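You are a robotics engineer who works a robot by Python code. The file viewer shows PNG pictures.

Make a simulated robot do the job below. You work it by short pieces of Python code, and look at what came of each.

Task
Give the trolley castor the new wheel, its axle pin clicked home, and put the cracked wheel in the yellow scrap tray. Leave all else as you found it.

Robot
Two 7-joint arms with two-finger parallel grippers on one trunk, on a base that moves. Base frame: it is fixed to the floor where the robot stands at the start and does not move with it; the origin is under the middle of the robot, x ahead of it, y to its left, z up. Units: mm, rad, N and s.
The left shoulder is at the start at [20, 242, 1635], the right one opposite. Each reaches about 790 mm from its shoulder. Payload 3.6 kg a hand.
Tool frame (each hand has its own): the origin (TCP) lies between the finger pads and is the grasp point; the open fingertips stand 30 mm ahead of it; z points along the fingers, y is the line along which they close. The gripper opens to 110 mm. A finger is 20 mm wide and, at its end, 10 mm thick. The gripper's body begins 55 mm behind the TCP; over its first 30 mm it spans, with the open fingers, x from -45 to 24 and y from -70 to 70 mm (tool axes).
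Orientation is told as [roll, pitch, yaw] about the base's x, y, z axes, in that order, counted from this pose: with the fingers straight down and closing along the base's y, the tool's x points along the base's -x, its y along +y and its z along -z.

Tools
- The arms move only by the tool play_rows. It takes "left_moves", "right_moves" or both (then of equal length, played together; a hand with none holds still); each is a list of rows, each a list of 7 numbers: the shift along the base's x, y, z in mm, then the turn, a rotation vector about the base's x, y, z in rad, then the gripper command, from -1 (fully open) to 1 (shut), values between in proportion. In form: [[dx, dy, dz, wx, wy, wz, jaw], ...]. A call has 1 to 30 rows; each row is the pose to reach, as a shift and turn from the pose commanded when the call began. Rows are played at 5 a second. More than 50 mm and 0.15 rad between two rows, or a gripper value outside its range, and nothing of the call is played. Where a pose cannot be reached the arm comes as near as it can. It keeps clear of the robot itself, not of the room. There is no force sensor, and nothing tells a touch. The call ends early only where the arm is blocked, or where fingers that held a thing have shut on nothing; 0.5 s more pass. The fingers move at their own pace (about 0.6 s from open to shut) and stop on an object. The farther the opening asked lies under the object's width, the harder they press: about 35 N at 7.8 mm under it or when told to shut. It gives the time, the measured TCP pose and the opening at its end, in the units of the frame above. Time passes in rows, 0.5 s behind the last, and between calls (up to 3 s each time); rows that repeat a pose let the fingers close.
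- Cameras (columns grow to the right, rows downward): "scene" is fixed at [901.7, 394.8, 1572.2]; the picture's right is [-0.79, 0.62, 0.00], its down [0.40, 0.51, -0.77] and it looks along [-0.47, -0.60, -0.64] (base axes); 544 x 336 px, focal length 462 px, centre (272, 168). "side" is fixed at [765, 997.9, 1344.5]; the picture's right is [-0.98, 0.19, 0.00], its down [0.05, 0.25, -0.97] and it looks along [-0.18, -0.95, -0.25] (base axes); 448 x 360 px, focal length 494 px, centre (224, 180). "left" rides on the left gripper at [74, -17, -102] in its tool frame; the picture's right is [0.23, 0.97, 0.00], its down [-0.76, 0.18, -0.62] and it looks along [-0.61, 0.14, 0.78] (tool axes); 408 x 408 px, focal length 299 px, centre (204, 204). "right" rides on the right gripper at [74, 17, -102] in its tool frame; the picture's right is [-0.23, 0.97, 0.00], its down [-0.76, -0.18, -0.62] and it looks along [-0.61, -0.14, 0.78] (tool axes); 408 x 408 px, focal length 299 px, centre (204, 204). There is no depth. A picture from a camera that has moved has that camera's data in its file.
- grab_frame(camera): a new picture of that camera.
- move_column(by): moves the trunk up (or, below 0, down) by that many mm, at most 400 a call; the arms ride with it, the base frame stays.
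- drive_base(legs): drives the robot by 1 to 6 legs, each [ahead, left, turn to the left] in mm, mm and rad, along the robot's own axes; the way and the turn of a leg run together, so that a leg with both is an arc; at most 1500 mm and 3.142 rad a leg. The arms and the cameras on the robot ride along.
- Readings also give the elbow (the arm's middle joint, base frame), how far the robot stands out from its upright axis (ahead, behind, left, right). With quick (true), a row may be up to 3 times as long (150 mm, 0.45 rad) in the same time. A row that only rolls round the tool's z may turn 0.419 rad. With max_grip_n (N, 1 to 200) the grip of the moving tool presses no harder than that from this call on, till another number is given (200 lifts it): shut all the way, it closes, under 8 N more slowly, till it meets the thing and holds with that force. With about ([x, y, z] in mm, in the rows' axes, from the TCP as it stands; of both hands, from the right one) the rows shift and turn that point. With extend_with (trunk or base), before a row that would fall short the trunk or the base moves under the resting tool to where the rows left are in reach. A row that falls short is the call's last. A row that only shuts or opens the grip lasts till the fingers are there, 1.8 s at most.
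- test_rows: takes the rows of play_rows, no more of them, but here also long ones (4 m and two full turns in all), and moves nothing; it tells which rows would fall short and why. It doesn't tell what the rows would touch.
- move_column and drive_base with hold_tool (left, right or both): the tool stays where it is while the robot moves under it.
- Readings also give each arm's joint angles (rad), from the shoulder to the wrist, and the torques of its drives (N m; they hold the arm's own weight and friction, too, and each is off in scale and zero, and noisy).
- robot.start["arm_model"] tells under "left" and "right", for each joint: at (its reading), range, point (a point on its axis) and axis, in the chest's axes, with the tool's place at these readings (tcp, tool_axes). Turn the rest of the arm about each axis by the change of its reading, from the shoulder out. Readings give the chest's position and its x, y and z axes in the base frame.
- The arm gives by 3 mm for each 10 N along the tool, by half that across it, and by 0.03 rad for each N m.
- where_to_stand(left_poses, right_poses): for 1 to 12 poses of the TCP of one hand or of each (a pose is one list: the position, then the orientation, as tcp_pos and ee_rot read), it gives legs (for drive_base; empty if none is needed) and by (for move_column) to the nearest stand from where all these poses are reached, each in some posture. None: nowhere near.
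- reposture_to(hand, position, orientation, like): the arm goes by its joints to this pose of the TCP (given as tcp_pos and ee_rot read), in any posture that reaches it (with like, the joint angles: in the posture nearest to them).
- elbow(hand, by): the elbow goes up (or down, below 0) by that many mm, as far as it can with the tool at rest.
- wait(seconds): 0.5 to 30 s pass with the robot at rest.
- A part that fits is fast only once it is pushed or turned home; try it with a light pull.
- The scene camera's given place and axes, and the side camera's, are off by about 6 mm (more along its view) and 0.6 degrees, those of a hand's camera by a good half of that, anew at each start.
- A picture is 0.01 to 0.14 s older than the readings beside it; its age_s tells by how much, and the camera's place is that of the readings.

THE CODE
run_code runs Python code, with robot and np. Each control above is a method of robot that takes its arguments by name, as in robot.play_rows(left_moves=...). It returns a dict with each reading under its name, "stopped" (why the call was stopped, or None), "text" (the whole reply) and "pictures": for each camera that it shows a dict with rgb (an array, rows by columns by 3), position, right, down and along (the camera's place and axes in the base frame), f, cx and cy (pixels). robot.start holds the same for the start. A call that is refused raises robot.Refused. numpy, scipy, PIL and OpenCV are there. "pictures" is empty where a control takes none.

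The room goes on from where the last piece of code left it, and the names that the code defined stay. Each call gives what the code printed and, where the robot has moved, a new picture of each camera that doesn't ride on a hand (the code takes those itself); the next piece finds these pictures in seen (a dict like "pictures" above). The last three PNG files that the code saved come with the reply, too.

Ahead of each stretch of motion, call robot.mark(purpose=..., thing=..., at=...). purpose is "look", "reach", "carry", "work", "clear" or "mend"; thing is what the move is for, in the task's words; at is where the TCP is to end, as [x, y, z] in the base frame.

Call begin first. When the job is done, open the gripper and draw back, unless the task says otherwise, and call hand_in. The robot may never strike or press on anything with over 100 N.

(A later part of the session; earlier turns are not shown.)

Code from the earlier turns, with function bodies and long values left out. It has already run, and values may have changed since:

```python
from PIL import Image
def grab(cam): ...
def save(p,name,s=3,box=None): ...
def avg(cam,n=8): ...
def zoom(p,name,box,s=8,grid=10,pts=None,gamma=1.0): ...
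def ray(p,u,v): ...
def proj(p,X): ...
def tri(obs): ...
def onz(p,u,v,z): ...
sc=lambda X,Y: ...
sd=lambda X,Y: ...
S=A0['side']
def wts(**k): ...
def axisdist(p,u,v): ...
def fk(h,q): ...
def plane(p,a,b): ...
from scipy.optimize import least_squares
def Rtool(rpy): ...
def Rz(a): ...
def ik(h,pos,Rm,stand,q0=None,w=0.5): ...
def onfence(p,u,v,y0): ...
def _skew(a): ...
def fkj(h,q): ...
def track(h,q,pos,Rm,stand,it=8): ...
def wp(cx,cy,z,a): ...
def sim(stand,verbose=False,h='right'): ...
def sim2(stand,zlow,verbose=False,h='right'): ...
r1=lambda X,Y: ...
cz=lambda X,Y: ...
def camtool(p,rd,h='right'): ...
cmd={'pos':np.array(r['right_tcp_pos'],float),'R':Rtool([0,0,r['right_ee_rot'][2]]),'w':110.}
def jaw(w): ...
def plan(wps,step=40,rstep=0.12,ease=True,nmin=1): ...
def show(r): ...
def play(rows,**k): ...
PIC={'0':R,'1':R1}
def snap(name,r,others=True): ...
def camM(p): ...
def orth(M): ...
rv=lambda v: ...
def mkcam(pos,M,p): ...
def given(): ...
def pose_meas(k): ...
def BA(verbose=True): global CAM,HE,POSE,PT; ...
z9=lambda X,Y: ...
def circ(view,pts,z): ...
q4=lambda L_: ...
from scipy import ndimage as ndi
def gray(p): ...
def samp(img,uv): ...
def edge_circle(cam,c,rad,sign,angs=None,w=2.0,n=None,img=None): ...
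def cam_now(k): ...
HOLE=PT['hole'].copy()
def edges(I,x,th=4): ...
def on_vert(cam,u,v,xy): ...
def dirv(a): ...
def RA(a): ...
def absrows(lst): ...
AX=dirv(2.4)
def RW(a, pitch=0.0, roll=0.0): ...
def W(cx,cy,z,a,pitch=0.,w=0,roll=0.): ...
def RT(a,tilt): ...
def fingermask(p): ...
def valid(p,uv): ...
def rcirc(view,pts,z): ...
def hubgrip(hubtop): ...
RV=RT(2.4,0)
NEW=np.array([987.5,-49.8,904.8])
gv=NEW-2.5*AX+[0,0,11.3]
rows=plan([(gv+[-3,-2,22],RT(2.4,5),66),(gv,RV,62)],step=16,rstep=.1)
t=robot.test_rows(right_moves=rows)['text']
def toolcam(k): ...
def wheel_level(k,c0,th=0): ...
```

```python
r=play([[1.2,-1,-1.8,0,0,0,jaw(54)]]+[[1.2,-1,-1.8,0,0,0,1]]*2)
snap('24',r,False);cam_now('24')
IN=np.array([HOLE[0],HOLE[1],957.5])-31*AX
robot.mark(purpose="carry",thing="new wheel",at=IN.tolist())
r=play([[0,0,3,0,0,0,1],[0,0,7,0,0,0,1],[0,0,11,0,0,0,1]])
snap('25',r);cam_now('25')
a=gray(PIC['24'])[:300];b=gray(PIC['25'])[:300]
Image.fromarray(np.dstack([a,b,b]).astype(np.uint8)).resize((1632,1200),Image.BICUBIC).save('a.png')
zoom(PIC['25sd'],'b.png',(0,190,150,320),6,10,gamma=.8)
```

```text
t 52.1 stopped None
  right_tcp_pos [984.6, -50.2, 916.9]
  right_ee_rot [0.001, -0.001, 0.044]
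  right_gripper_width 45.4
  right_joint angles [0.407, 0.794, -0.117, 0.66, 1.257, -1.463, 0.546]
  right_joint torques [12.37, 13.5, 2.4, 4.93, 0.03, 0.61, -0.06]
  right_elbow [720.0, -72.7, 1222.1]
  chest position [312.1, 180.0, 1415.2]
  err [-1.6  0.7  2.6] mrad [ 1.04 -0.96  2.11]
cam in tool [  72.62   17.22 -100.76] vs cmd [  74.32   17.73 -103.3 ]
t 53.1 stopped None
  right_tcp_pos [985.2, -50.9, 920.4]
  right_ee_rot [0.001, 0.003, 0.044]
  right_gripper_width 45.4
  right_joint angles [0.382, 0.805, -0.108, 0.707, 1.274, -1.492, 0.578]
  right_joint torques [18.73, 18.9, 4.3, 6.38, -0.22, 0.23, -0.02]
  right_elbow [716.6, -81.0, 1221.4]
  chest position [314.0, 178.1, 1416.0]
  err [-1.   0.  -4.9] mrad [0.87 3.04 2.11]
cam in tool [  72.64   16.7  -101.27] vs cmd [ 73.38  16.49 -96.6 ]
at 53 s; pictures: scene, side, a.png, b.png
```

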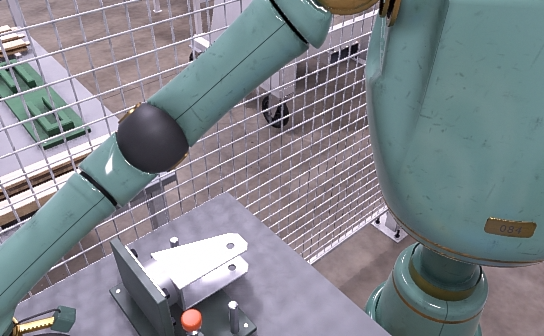

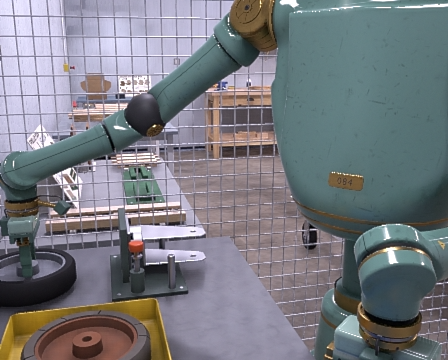

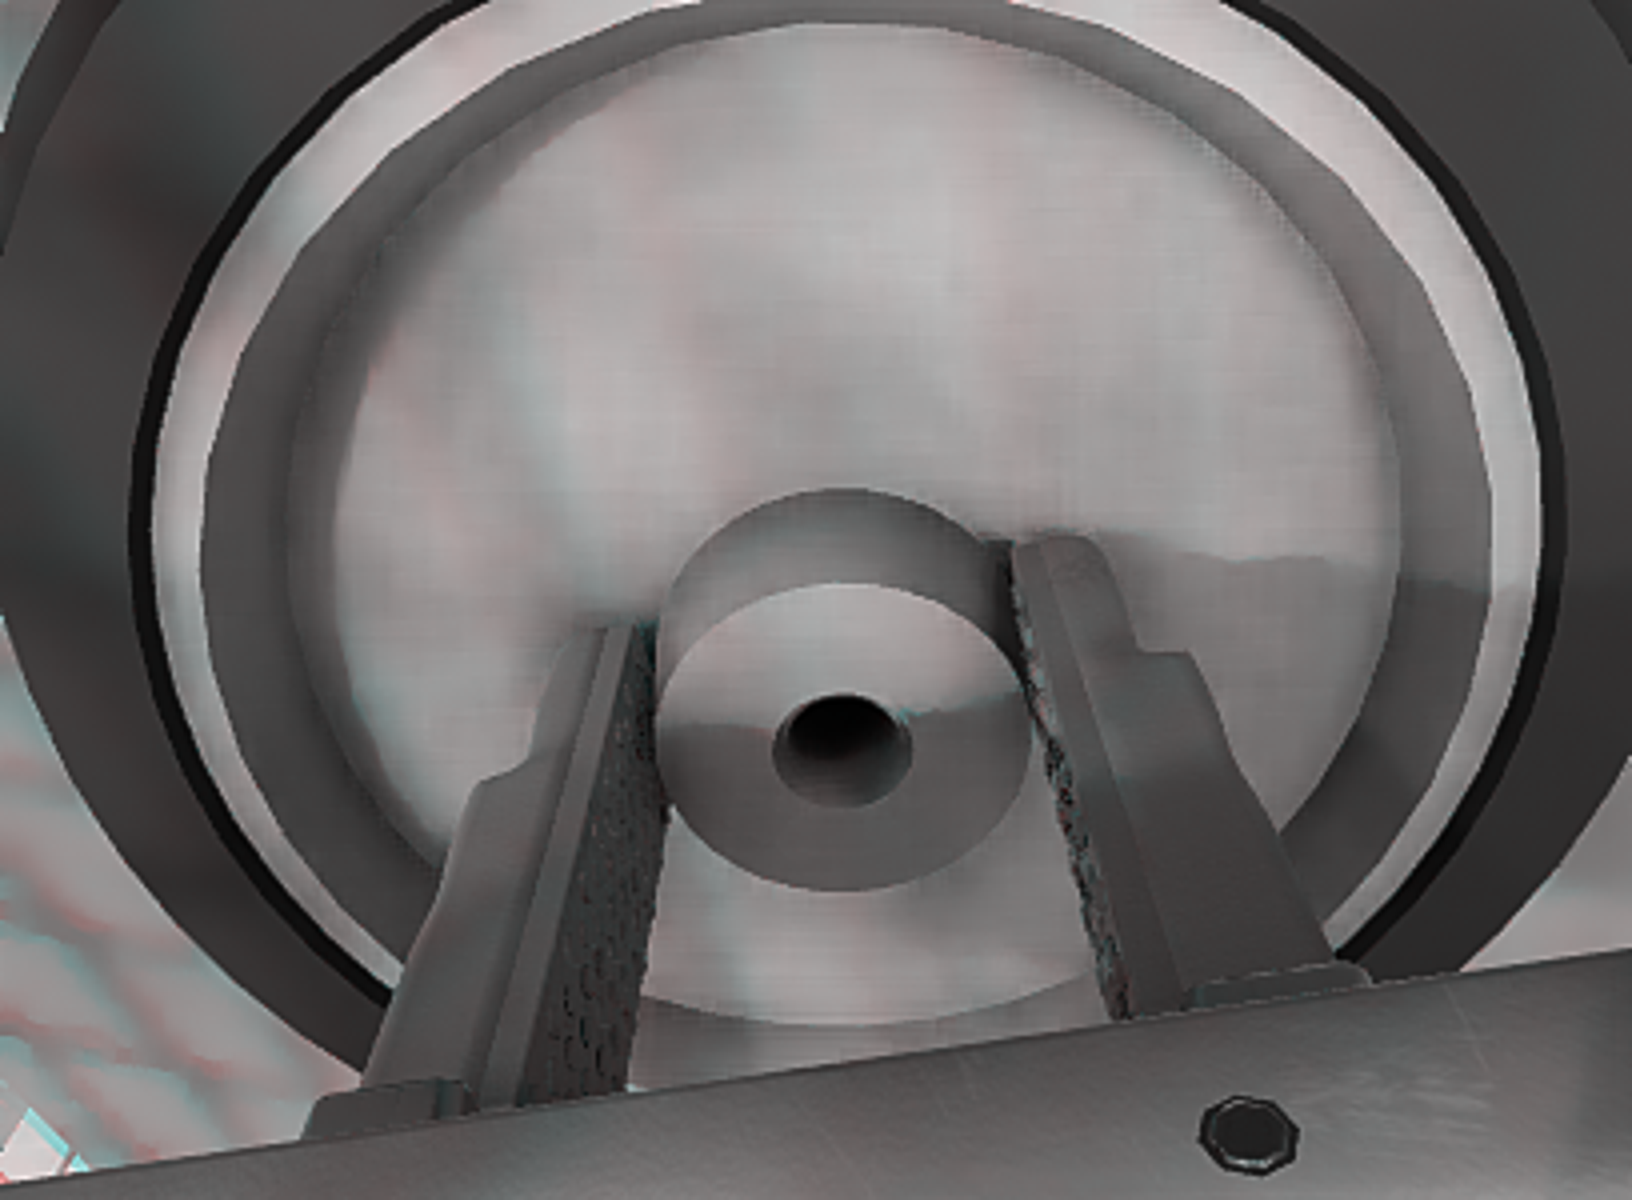

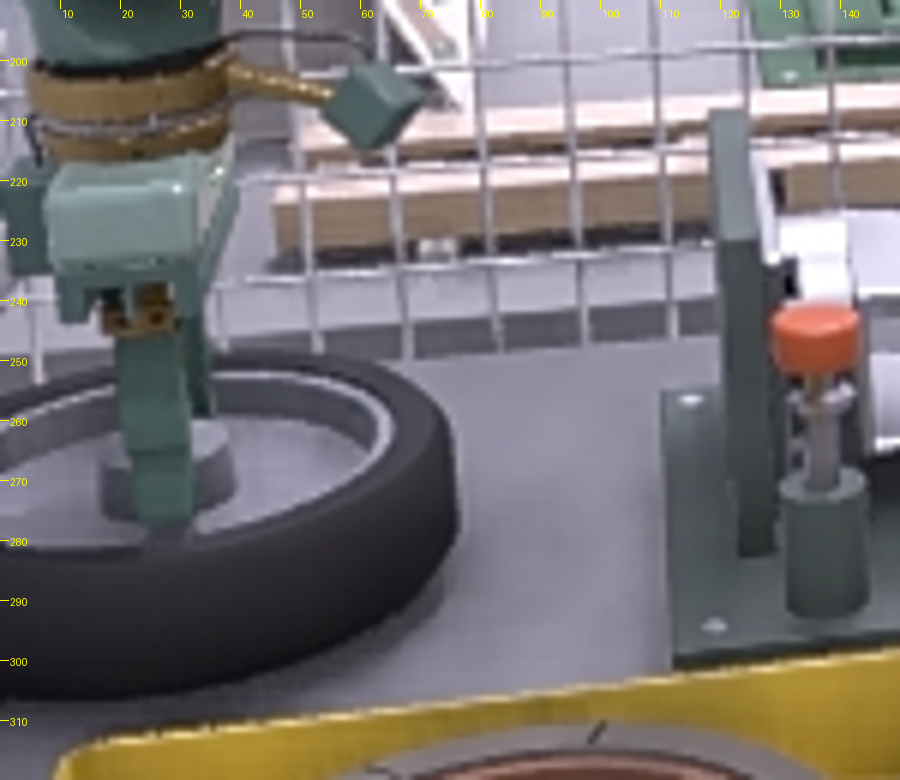

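```python
r=robot.move_column(by=148)
cmd['pos']=cmd['pos']+[0,0,148]
show(r);print(r['left_tcp_pos'])
snap('26',r);cam_now('26')
a=gray(PIC['24'])[:300];b=gray(PIC['26'])[:300]
Image.fromarray(np.dstack([a,b,b]).astype(np.uint8)).resize((1224,900),Image.BICUBIC).save('a.png')
c,n,m=wheel_level('24',[987.5,-50.5,904.8]);print(c,n,m);HUBT=POSE['24'][1].T@(c-POSE['24'][0]);print(HUBT)
LAT=dirv(92.4)
def FP(s,l,z): return np.array([HOLE[0],HOLE[1],z])-s*AX+l*LAT
for nm,wps in [('straight',[FP(-40,0,1068),FP(125,0,1032),FP(140,0,1005),FP(140,0,958),FP(33,0,958)]),('left',[FP(-60,60,1068),FP(50,135,1032),FP(62,140,1005),FP(62,140,958),FP(76,60,958),FP(64,0,958),FP(33,0,958)])]:
    print(nm,robot.test_rows(right_moves=absrows([(p,RV,0) for p in wps]))['text'])
```

```text
t 55.5 stopped None
  right_tcp_pos [985.9, -50.5, 1073.0]
  right_ee_rot [0.001, 0.003, 0.044]
  right_gripper_width 45.4
  right_joint angles [0.393, 0.749, 0.033, 0.684, 1.148, -1.546, 0.553]
  right_joint torques [18.15, 19.2, 3.74, 7.92, 0.0, 0.0, 0.05]
  right_elbow [709.2, -71.6, 1361.2]
  chest position [308.4, 173.9, 1562.5]
  err [-0.3  0.4 -0.3] mrad [0.87 3.04 2.11]
[482.2, 546.9, 1081.4]
cam in tool [  75.08   18.31 -101.16] vs cmd [  75.09   18.47 -101.1 ]
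[987.89 -49.84 904.55] 64 0.051262897244392036
[-2.44  0.26 12.45]
straight every row is in reach
left every row is in reach
at 55 s; pictures: scene, side, a.png
```

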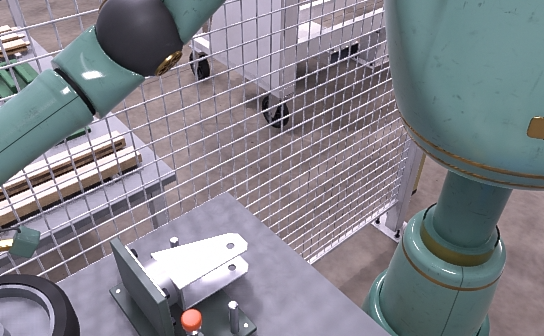

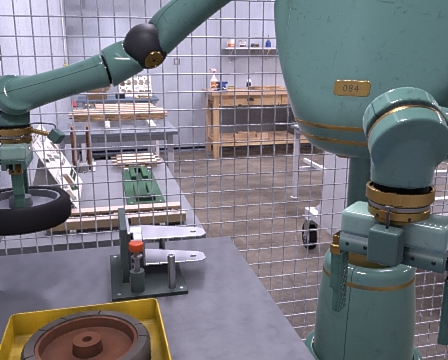

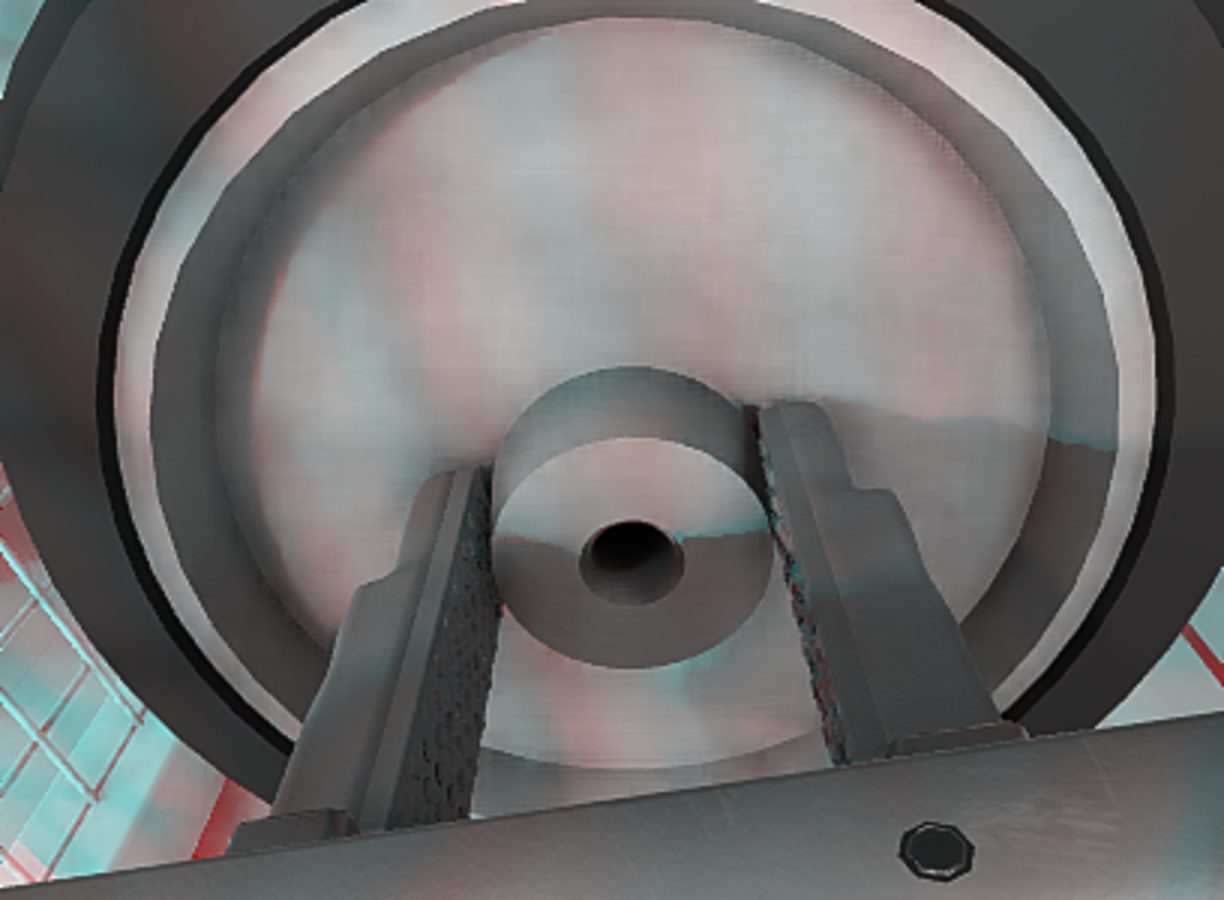

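```python
zs=[]
for k in ['3','4','5','6','10']:
    c,n,m=wheel_level(k,[HOLE[0],HOLE[1],944]);print(k,c,n,round(m,2));zs.append(c[2])
ZREST=float(np.median(zs));print(ZREST)
ZT=ZREST+1.2+HUBT[2]
rows=plan([(FP(-60,30,1071),RV,0),(FP(95,43,1040),RV,0),(FP(133,45,1018),RV,0),(FP(136,45,985),RV,0),(FP(136,45,ZT),RV,0)],step=25)
rows=[[x*.4 for x in rows[0][:6]]+[1.0]]+rows
print(np.array(rows)[:,:3]+cmd['pos'])
t=robot.test_rows(right_moves=rows)['text'];print(len(rows),t)
if t.startswith('every') and 942.5<ZREST<946:
    r=play(rows)
    snap('27',r);cam_now('27')
    a=gray(PIC['24'])[:300];b=gray(PIC['27'])[:300]
    Image.fromarray(np.dstack([a,b,b]).astype(np.uint8)).resize((1224,900),Image.BICUBIC).save('a.png')
    zoom(PIC['27sd'],'b.png',(160,190,310,290),10,10,gamma=.7)
    zoom(PIC['27sc'],'c.png',(190,150,390,310),7,10,gamma=.8)
```

```text
3 [624.94 -66.   946.77] 87 0.13
4 [624.73 -65.98 945.63] 79 0.1
5 [624.82 -66.08 945.42] 77 0.1
6 [623.   -63.3  940.21] 77 0.42
10 [623.86 -65.75 943.65] 38 0.1
945.4174578982437
[[ 981.15  -50.55 1073.3 ]
 [ 973.58  -50.01 1073.3 ]
 [ 948.39  -48.25 1073.27]
 [ 923.25  -46.55 1073.21]
 [ 898.16  -44.9  1073.13]
 [ 873.12  -43.3  1073.01]
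 [ 848.13  -41.75 1072.86]
 [ 823.18  -40.25 1072.68]
 [ 798.29  -38.81 1072.47]
 [ 773.43  -37.41 1072.22]
 [ 748.62  -36.06 1071.93]
 [ 723.84  -34.77 1071.61]
 [ 699.11  -33.52 1071.25]
 [ 674.38  -32.31 1070.72]
 [ 649.4   -31.05 1068.73]
 [ 624.32  -29.79 1065.14]
 [ 599.35  -28.6  1060.2 ]
 [ 574.75  -27.56 1054.17]
 [ 550.74  -26.75 1047.29]
 [ 527.55  -26.25 1039.83]
 [ 501.35  -25.94 1029.18]
 [ 489.02  -25.86 1012.8 ]
 [ 487.    -25.97  986.58]
 [ 487.    -25.97  967.82]
 [ 487.    -25.97  959.06]]
25 every row is in reach
t 60.9 stopped None
  right_tcp_pos [484.9, -22.8, 959.6]
  right_ee_rot [0.001, 0.001, 0.044]
  right_gripper_width 45.4
  right_joint angles [-0.913, 0.157, -0.056, 1.817, 0.347, -1.047, 1.096]
  right_joint torques [-9.39, 1.08, -0.16, 7.62, -0.13, 0.24, 0.02]
  right_elbow [348.6, -179.3, 1350.4]
  chest position [308.0, 174.7, 1563.5]
  err [-2.1   3.17  0.54] mrad [0.96 1.04 2.11]
cam in tool [  72.25   16.49 -100.11] vs cmd [  74.15   19.49 -100.74]
at 61 s; pictures: scene, side, a.png, b.png, c.png
```

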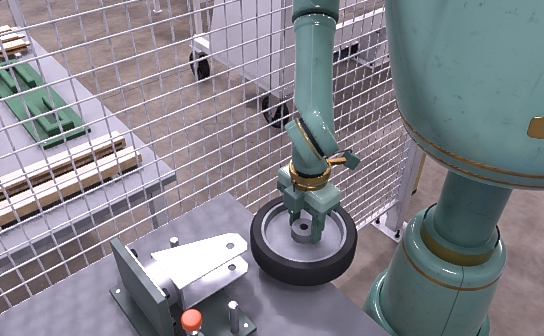

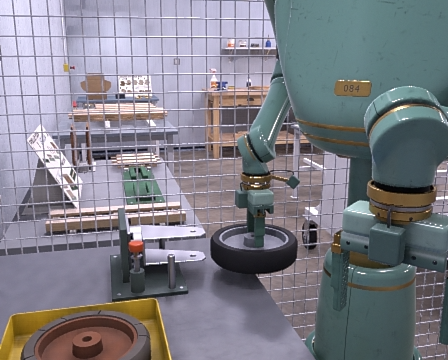

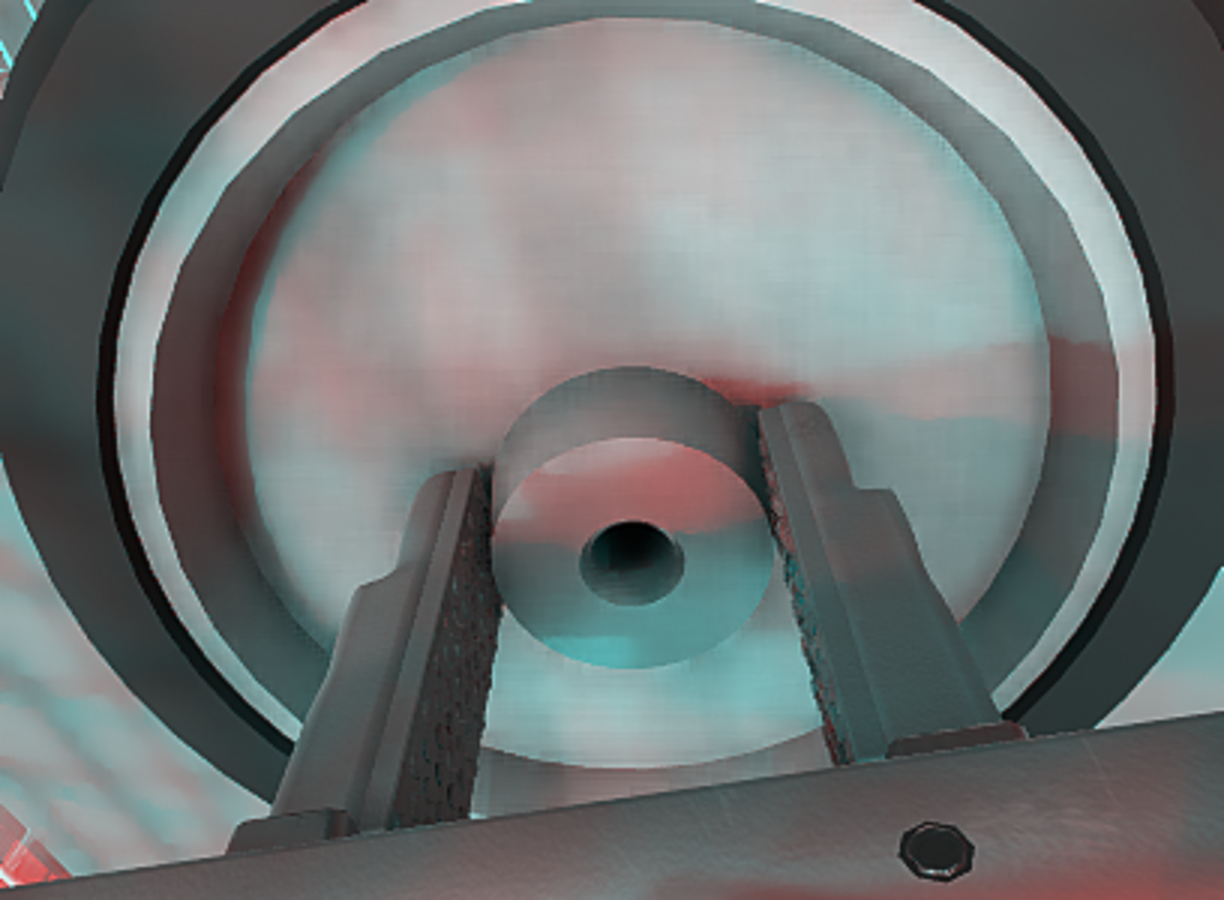

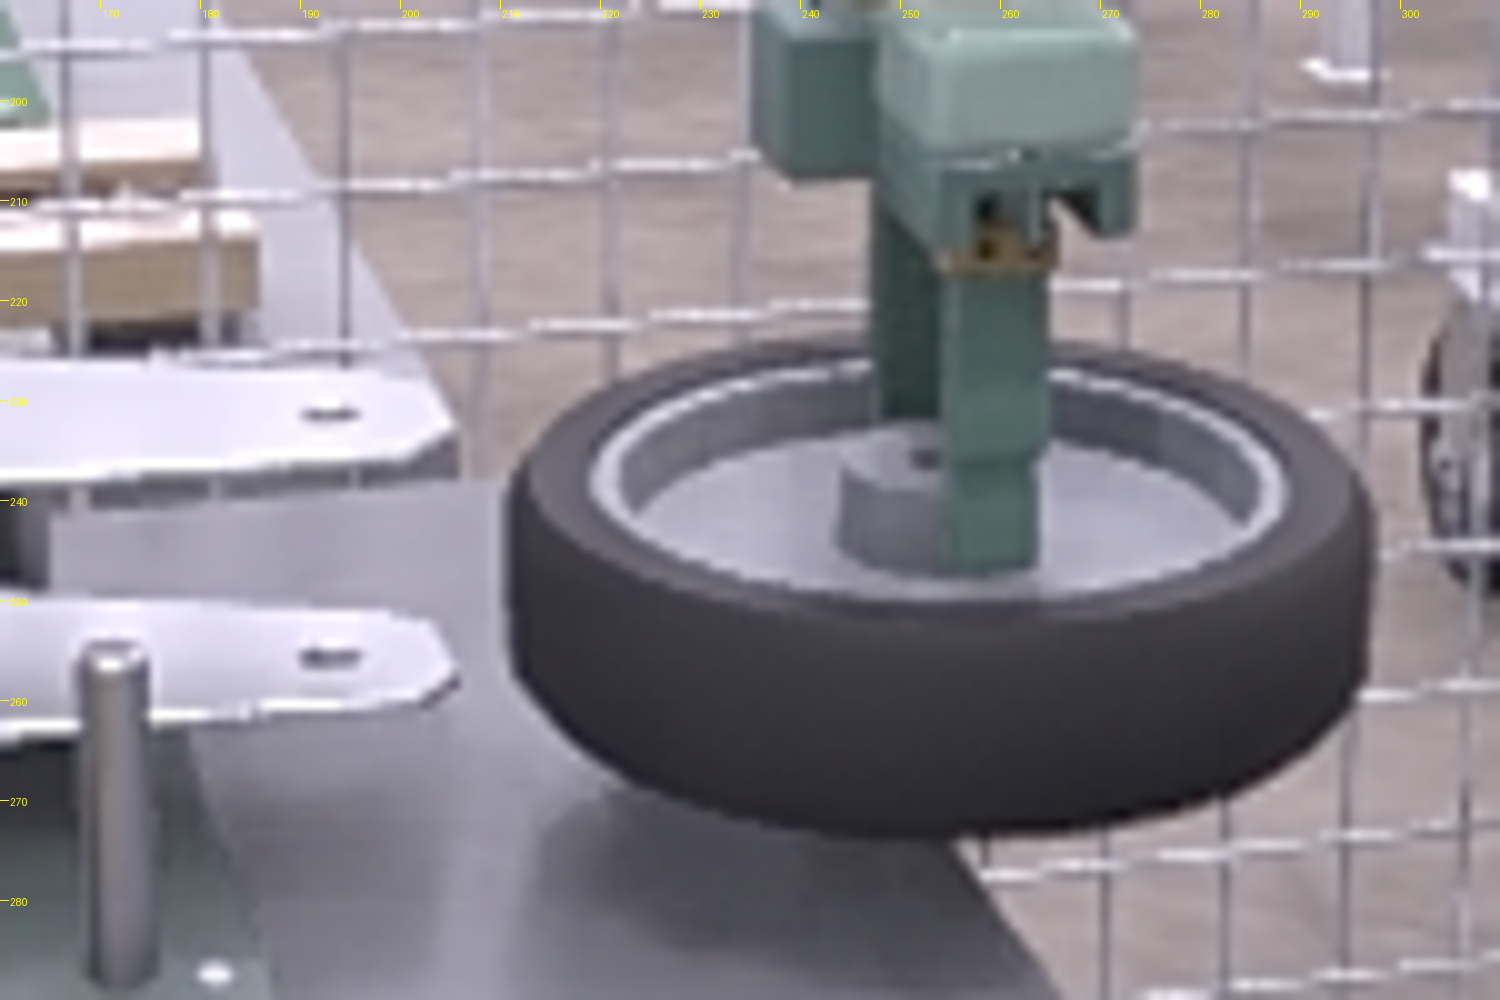

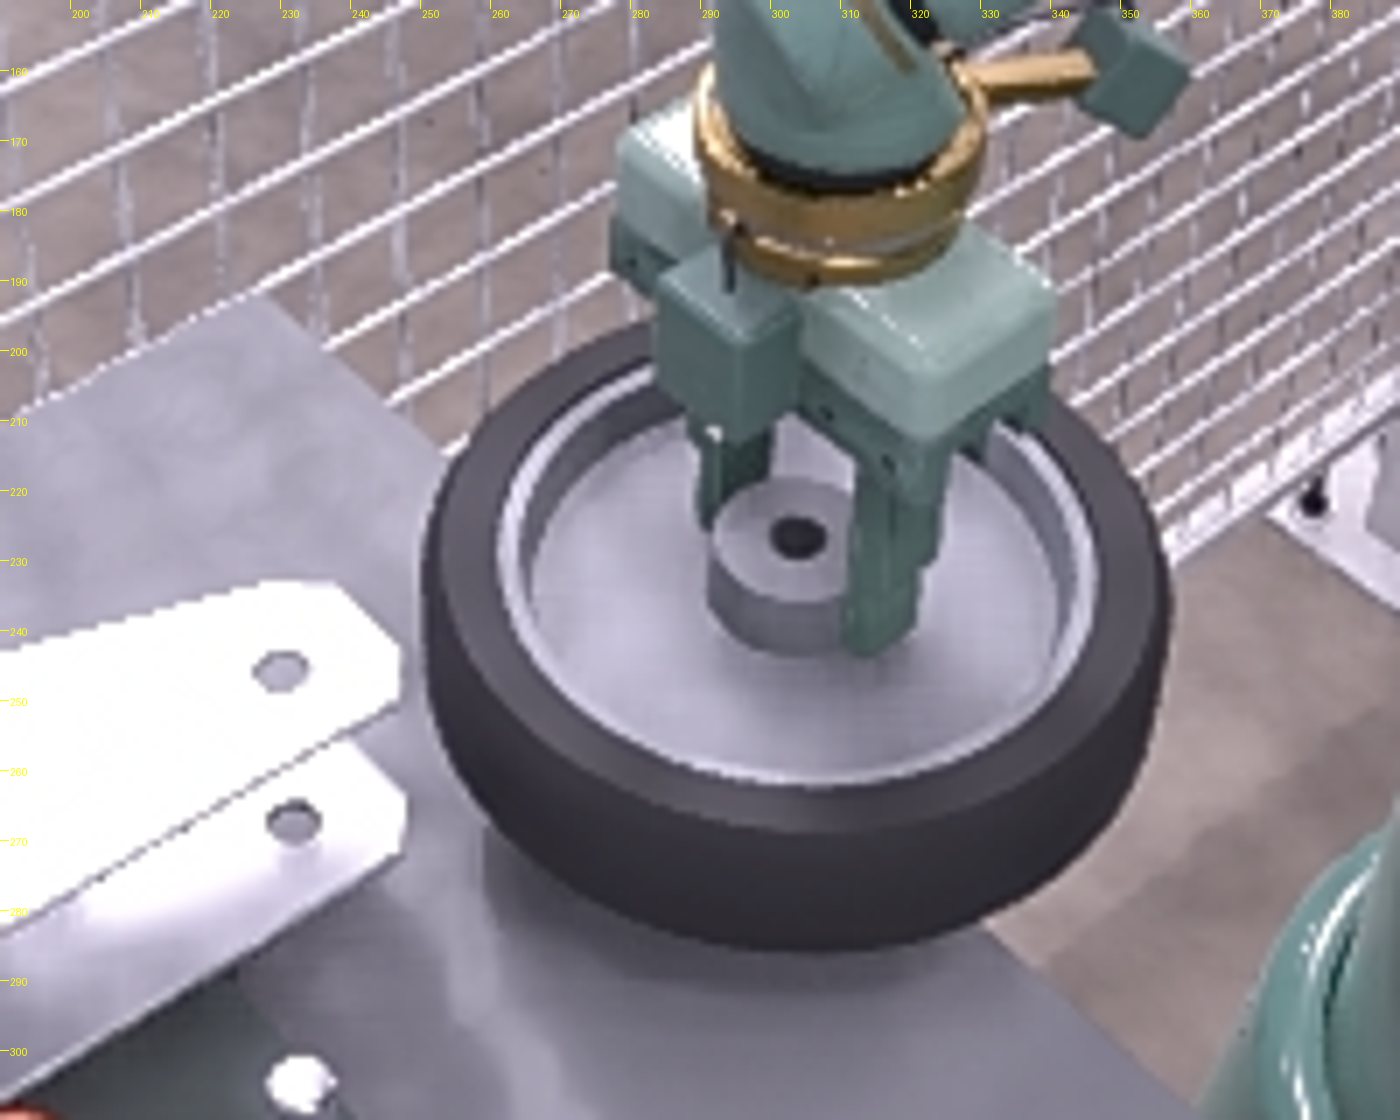

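```python
def sidez(pic,c,z0,rad,angs,sign,w=5):
    cam=CAM['side'];g=gray(pic);out=[]
    for a in angs:
        zz=np.arange(z0-w,z0+w,.05);I=samp(g,proj(cam,np.array([c[0],c[1],0])+rad*dirv(a)+zz[:,None]*[0,0,1]))
        G=ndi.gaussian_filter1d(I,8,order=1)*sign;out.append(zz[G.argmax()])
    return np.round(out,1)
c=POSE['27'][0]+POSE['27'][1]@HUBT;print('hub now',c,'scene',onz(CAM['scene'],190+797/7,150+537/7,c[2]))
for nm,pic,cc,dz in [('old',S,HOLE,0),('new',PIC['27sd'],c,3.4),('newtable',S,[987.5,-48.9],-39)]:
    a0=np.degrees(np.arctan2(1000-cc[1],761-cc[0]));an=a0+np.arange(-30,31,5)
    b=sidez(pic,cc,892+dz,94,an,-1);t=sidez(pic,cc,942+dz,94,np.r_[a0+180+np.arange(-45,-14,5),a0+180+np.arange(15,46,5)],1)
    print(nm,'bottom',np.median(b),b,'top far',np.median(t),t)
zoom(PIC['27sd'],'b.png',(180,220,230,270),24,5,gamma=1.5,pts=proj(CAM['side'],np.array([FP(s,l,z) for s,l in [(26.9,13.4),(15.3,25.7)] for z in (950.1,946,890,886)])))
```

```text
hub now [488.28 -22.72 946.88] scene [491.25 -21.95 946.88]
old bottom 889.1 [890.9 892.1 888.3 889.  895.3 888.  895.3 889.  888.3 887.6 893.3 891.1 889.1] top far 942.15 [945.  943.1 941.3 940.6 941.4 941.3 940.6 937.6 945.5 945.1 945.9 946.2 942.9 938.3]
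new bottom 893.5 [891.8 892.7 892.9 892.2 892.8 893.5 894.  893.8 893.9 893.4 894.  893.7 894. ] top far 941.8 [941.  941.1 941.2 941.4 941.2 941.7 941.2 947.6 948.4 941.9 942.6 949.2 943.2 942.7]
newtable bottom 854.6 [855.1 855.2 855.  854.7 854.  854.6 854.7 854.2 854.7 854.5 854.2 854.1 853.9] top far 903.45 [901.2 902.8 903.5 903.6 903.5 903.7 904.  903.4 903.6 903.4 902.8 903.3 906.5 898.4]
at 61 s; pictures: b.png
```

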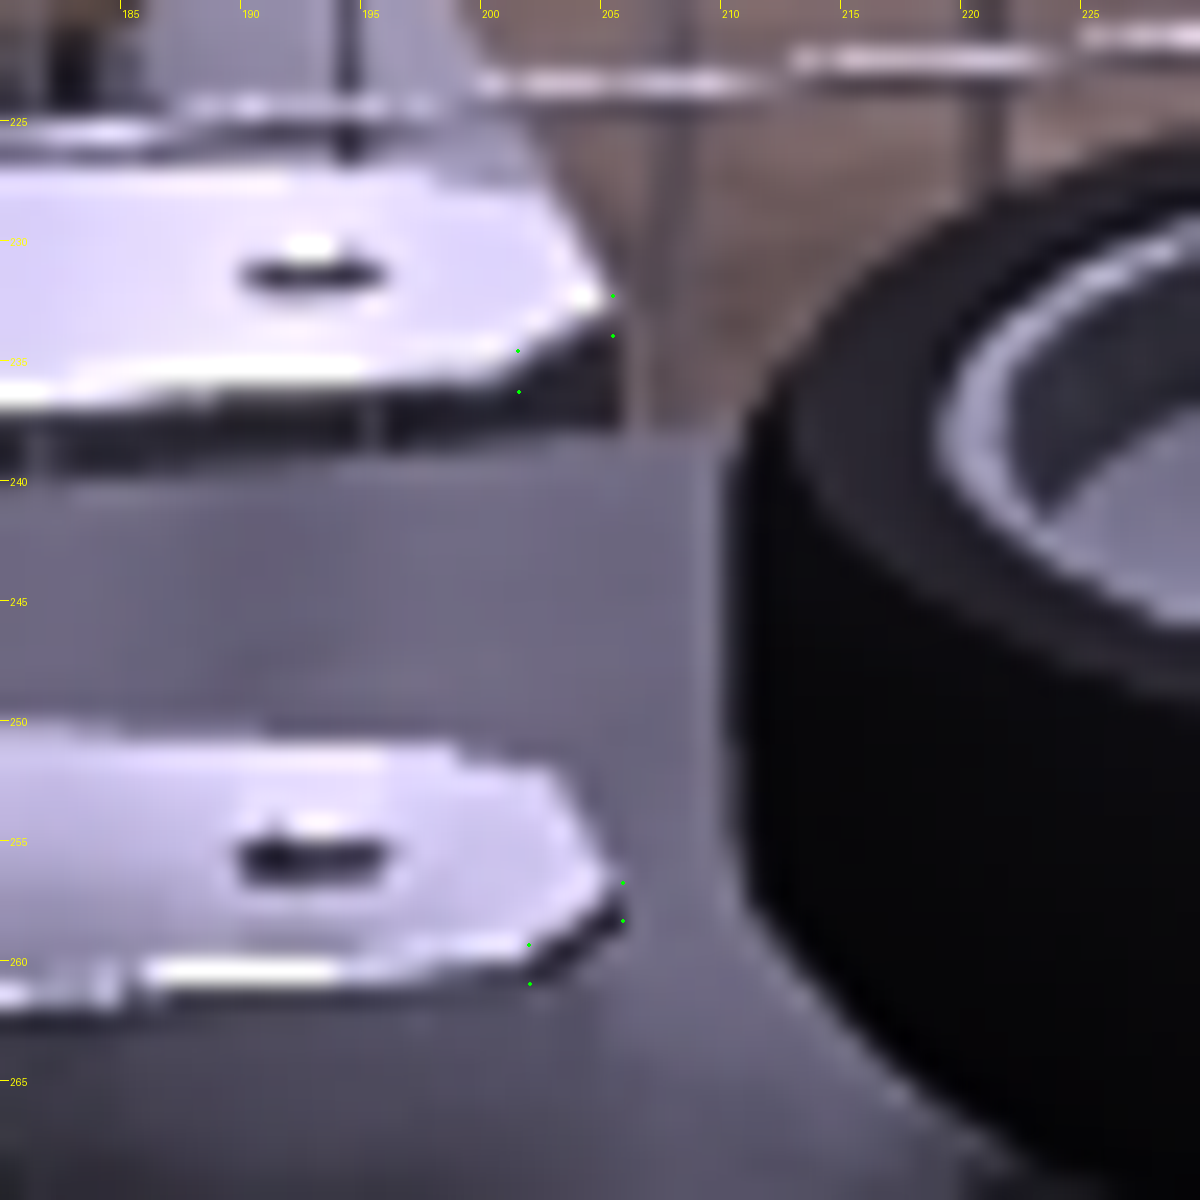

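```python
off=np.array([-1.0,2.0,0])
z=cmd['pos'][2]-1.6
rows=plan([(FP(125,38,z)-off,RV,0),(FP(78,5,z)-off,RV,0),(FP(58,0,z)-off,RV,0)],step=14)
r=play(rows)
snap('28',r);cam_now('28')
zoom(PIC['28'],'a.png',(100,100,320,290),7,10,gamma=1,pts=proj(CAM['28'],np.array([PT[k] for k in('tipR','fork_tip_near','tipLL','hole')])))
zoom(PIC['28sd'],'b.png',(150,190,290,290),10,10,gamma=.7)
zoom(PIC['28sc'],'c.png',(170,160,340,310),8,10,gamma=.8)
```

```text
t 63.5 stopped None
  right_tcp_pos [566.5, -70.2, 959.7]
  right_ee_rot [0.001, 0.001, 0.044]
  right_gripper_width 45.4
  right_joint angles [-0.859, 0.379, 0.024, 1.752, 0.621, -1.042, 1.033]
  right_joint torques [-7.05, 3.84, 2.42, 7.29, -0.11, 0.18, 0.01]
  right_elbow [414.3, -211.3, 1350.6]
  chest position [308.1, 174.6, 1563.3]
  err [-1.31 -0.53  2.24] mrad [0.96 1.04 2.11]
cam in tool [  72.75   16.41 -100.61] vs cmd [  74.02   15.68 -102.94]
at 64 s; pictures: scene, side, a.png, b.png, c.png
```

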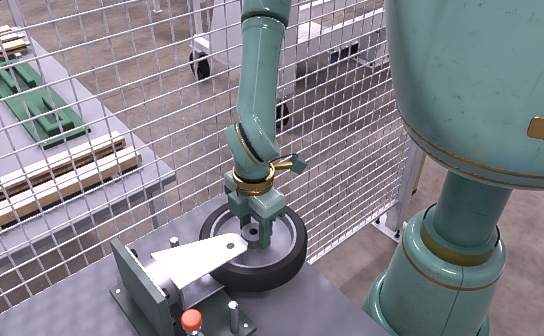

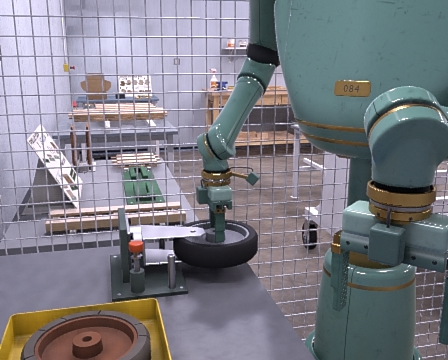

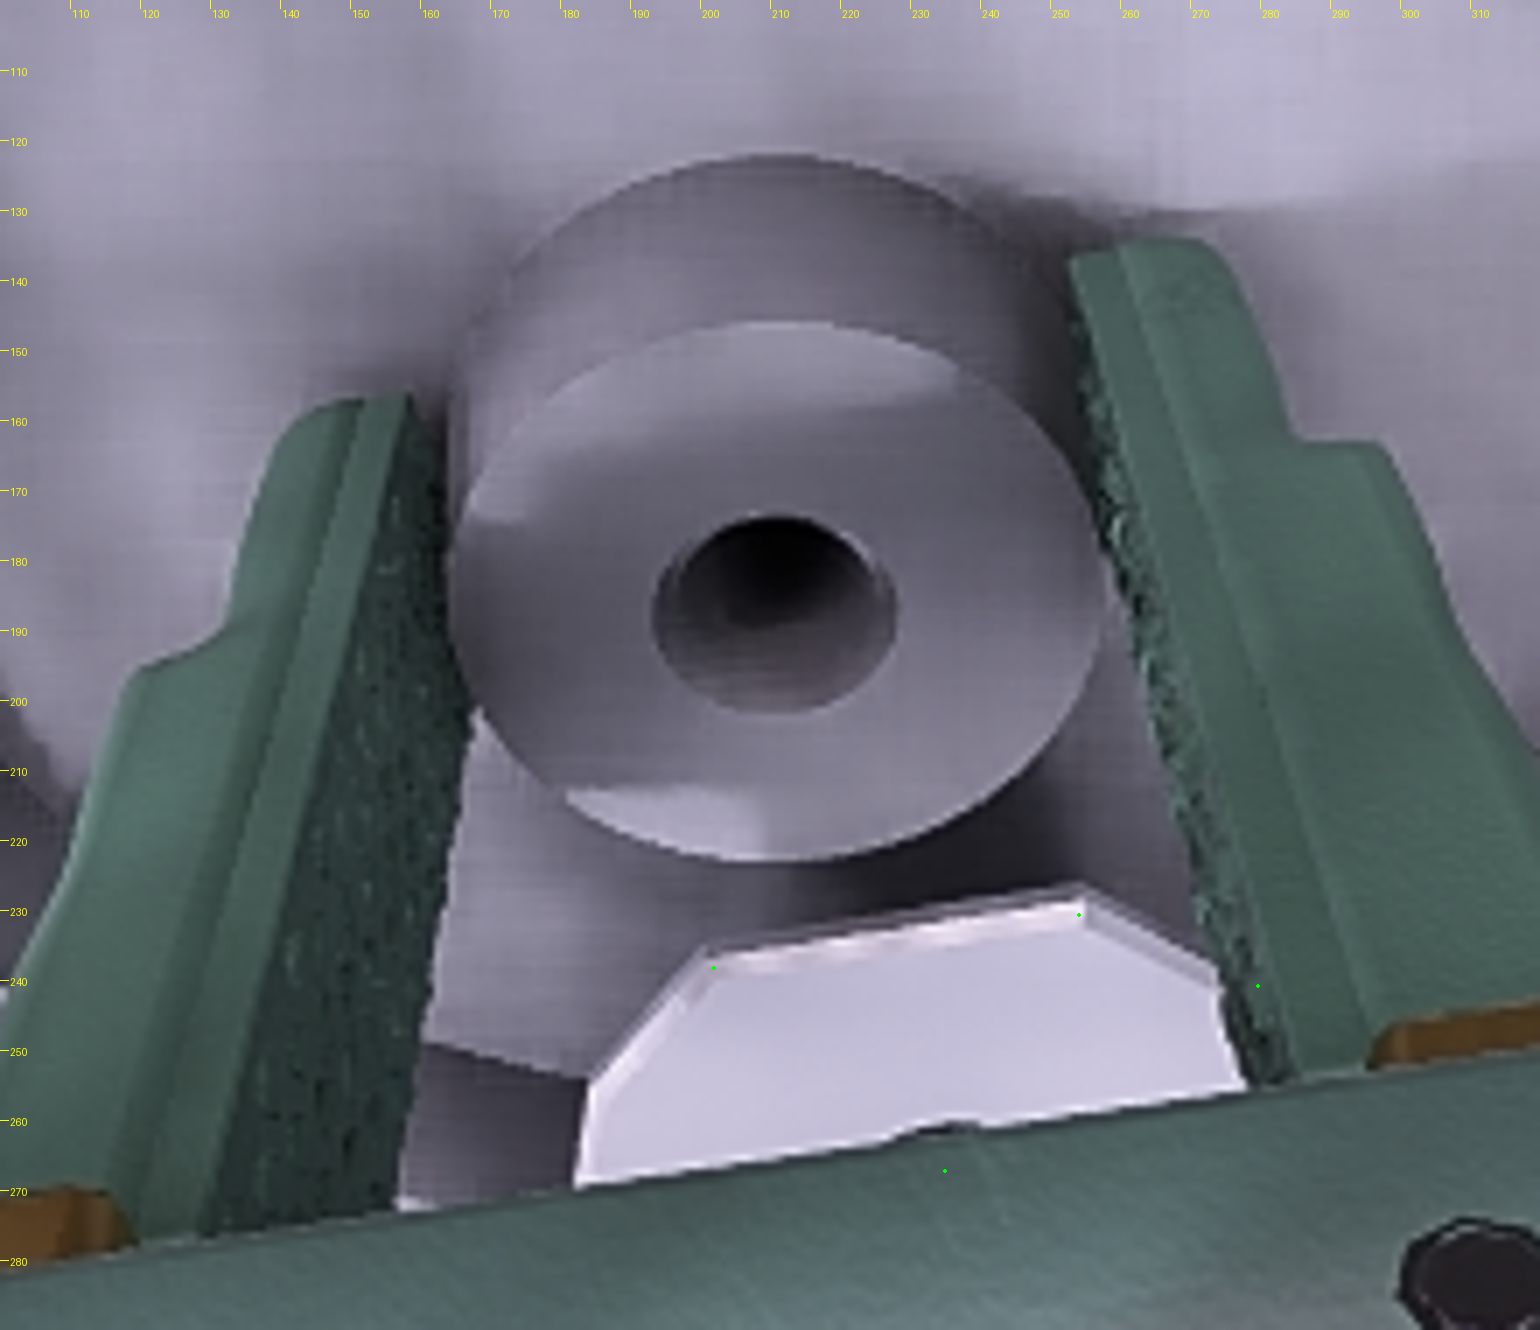

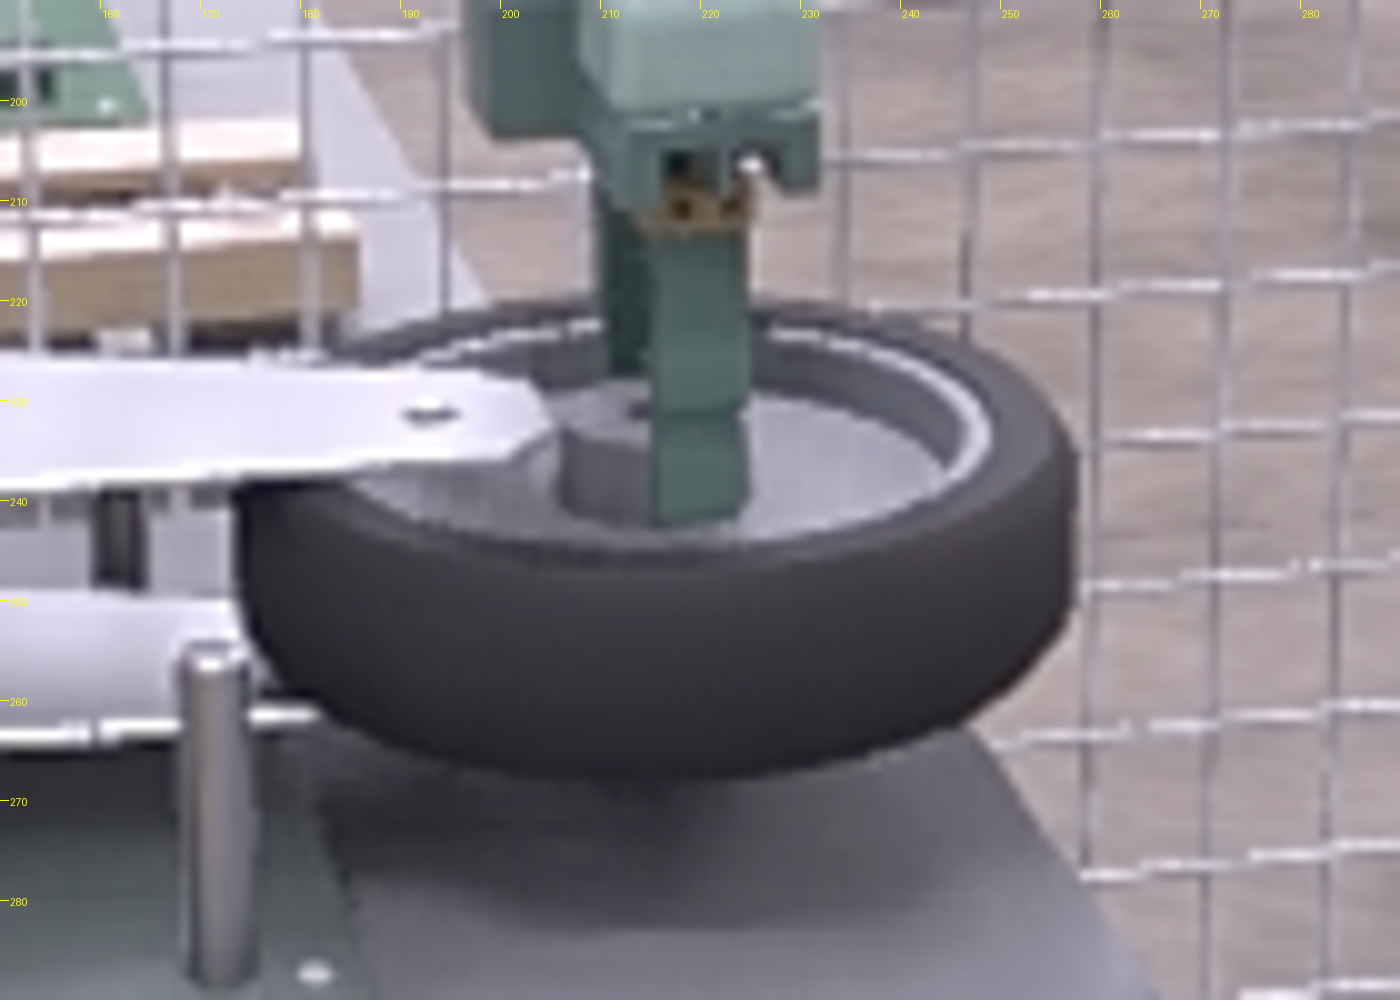

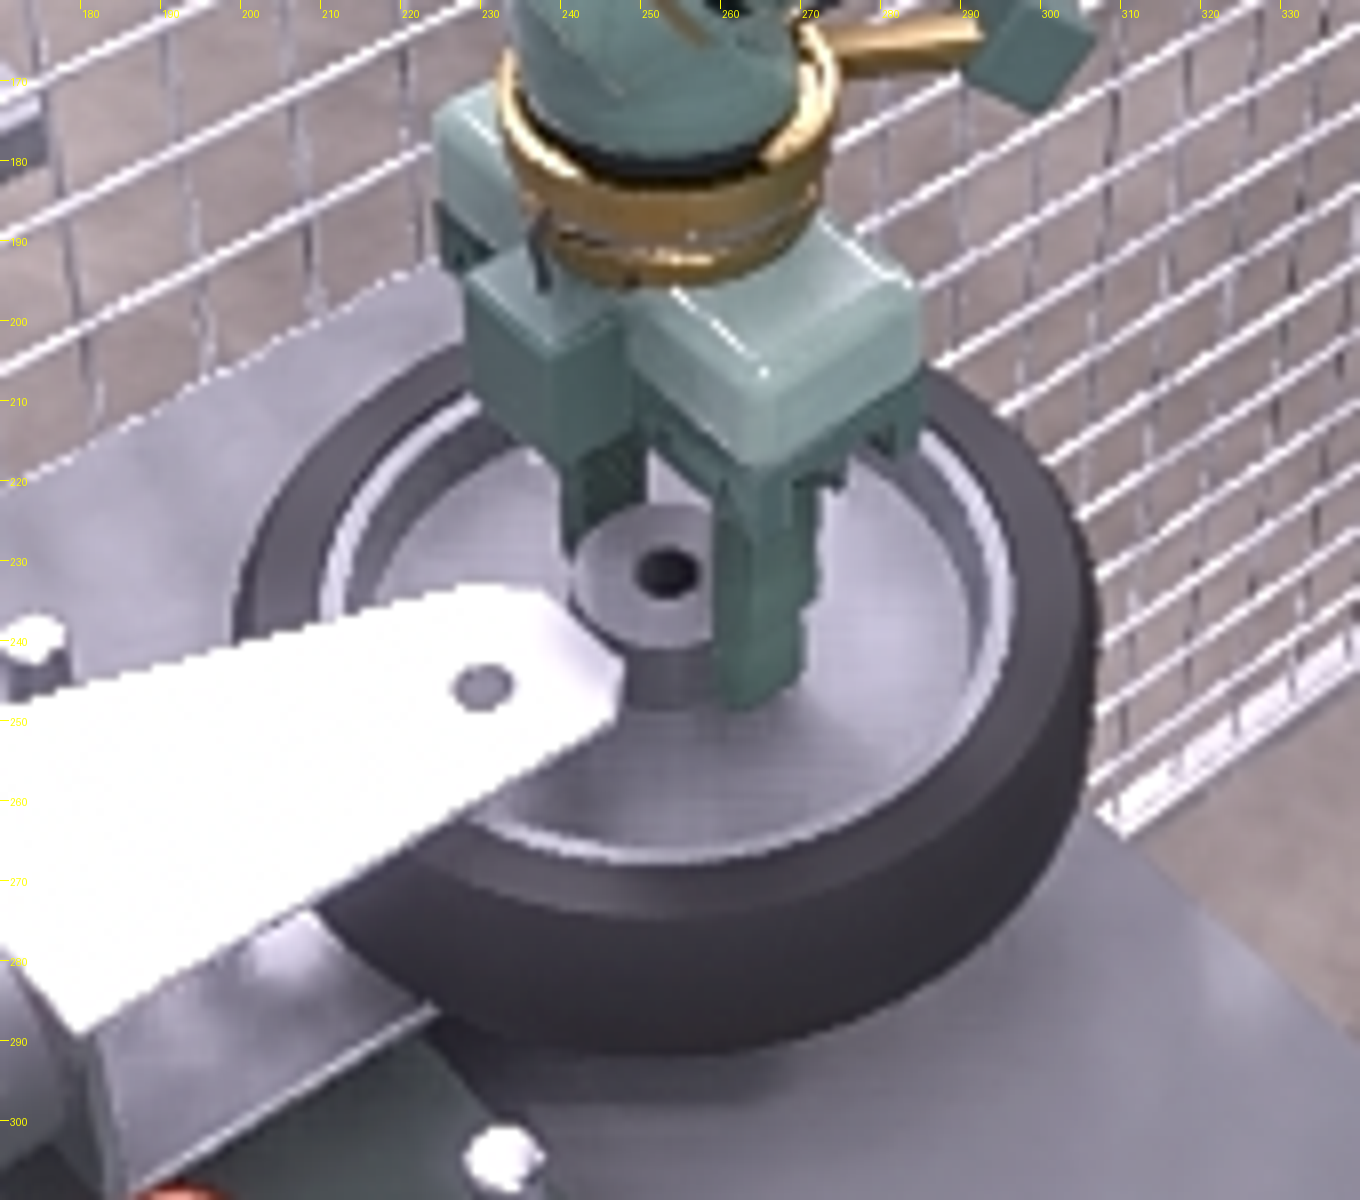

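```python
ZP=950.1
h10=circ('10',[(10.1,222),(13,216),(22,213.7),(33,216.8),(42,224),(45.8,231),(42,236.3),(30,238.2),(18,233)],ZP)[0];print('hole10',h10)
def sl(X,o=None): 
    d=np.array(X)[:2]-(HOLE[:2] if o is None else o[:2]);return np.array([-d@AX[:2],d@LAT[:2]])
for nm,uv in dict(RR=(30.5,179.3),R=(68,196.3),L=(92.8,239.3),LL=(81,256.8)).items(): print(nm,sl(onz(CAM['10'],*uv,ZP),h10))
TR=FP(*sl(onz(CAM['10'],68,196.3,ZP),h10),ZP);TL=FP(*sl(onz(CAM['10'],92.8,239.3,ZP),h10),ZP)
t0,Rm=POSE['28']
def f(t):
    cam=mkcam(t+Rm@HE[0],Rm@HE[1],PIC['28']);c=t+Rm@HUBT
    return np.r_[(proj(cam,TR)-(100+717/7,100+979/7))/.8,(proj(cam,TL)-(100+1082/7,100+924/7))/.8,
       (proj(CAM['scene'],c)-proj(CAM['scene'],HOLE)-np.array([667-482,573-687])/8)/.2]
s=least_squares(f,t0);print('tcp',s.x,'readings',t0,s.fun,np.sqrt(np.diag(np.linalg.inv(s.jac.T@s.jac))))
c=s.x+Rm@HUBT;print('hub',c,sl(c))
a0=np.degrees(np.arctan2(1000-c[1],761-c[0]))
print('bottom',sidez(PIC['28sd'],c,894,94,a0+np.arange(-10,61,5),-1),'top',sidez(PIC['28sd'],c,943,94,a0+180+np.arange(-60,-14,5),1))
e=edge_circle(CAM['28'],t0+Rm@HUBT,8.2,1,np.r_[120:241:10]);print(circ('28',[(100+u/7,100+v/7) for u,v in [(446,580),(520,405),(775,321),(1020,420),(1103,600),(1020,760),(770,863),(565,797)]],(t0+Rm@HUBT)[2]),t0+Rm@HUBT)
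```

```text
hole10 [626.14 -65.09   7.94]
RR [ 15.86 -24.95]
R [ 27.34 -13.77]
L [27.21 13.53]
LL [15.82 24.78]
tcp [567.68 -71.26 957.36] readings [567.22 -70.53 959.69] [-0.94  0.16  0.84 -0.18  0.06 -0.14] [0.3  0.25 0.35]
hub [570.1  -70.87 944.91] [54.85 -3.34]
bottom [893.7 893.8 894.2 893.6 893.2 893.3 893.4 894.  894.3 893.4 894.4 893.4 894.5 894.5 895.3] top [941.4 941.3 941.5 945.5 943.2 941.4 940.9 941.9 940.9 942.5]
(array([569.89, -70.44,  21.66]), np.float64(0.54)) [569.64 -70.14 947.25]
at 64 s; pictures: none, as the robot has not moved
```

```python
rows=[[*(s_*AX+l_*LAT+[0,0,z_]).tolist(),0,0,0,1] for s_,l_,z_ in [(2.5,2,0),(6,3.3,0),(11,3.3,0),(17,3.3,0),(22,3.3,-.2),(25,3.3,-.5),(26.6,3.3,-.8)]]
r=play(rows)
snap('29',r);cam_now('29')
zoom(PIC['29'],'a.png',(100,100,320,290),7,10)
zoom(PIC['29sd'],'b.png',(130,190,270,290),10,10,gamma=.7)
zoom(PIC['29sc'],'c.png',(160,160,330,310),8,10,gamma=.8)
```

```text
t 65.1 stopped None
  right_tcp_pos [591.7, -64.2, 959.2]
  right_ee_rot [0.001, 0.001, 0.044]
  right_gripper_width 45.4
  right_joint angles [-0.799, 0.41, 0.031, 1.728, 0.679, -1.086, 1.033]
  right_joint torques [-4.84, 5.52, 2.77, 7.3, -0.12, 0.23, 0.02]
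  right_elbow [433.0, -205.6, 1342.4]
  chest position [308.1, 174.6, 1563.3]
  err [-2.55  1.06  2.54] mrad [0.96 1.04 2.11]
cam in tool [ 72.08  15.68 -99.81] vs cmd [  74.52   16.59 -102.44]
at 65 s; pictures: scene, side, a.png, b.png, c.png
```

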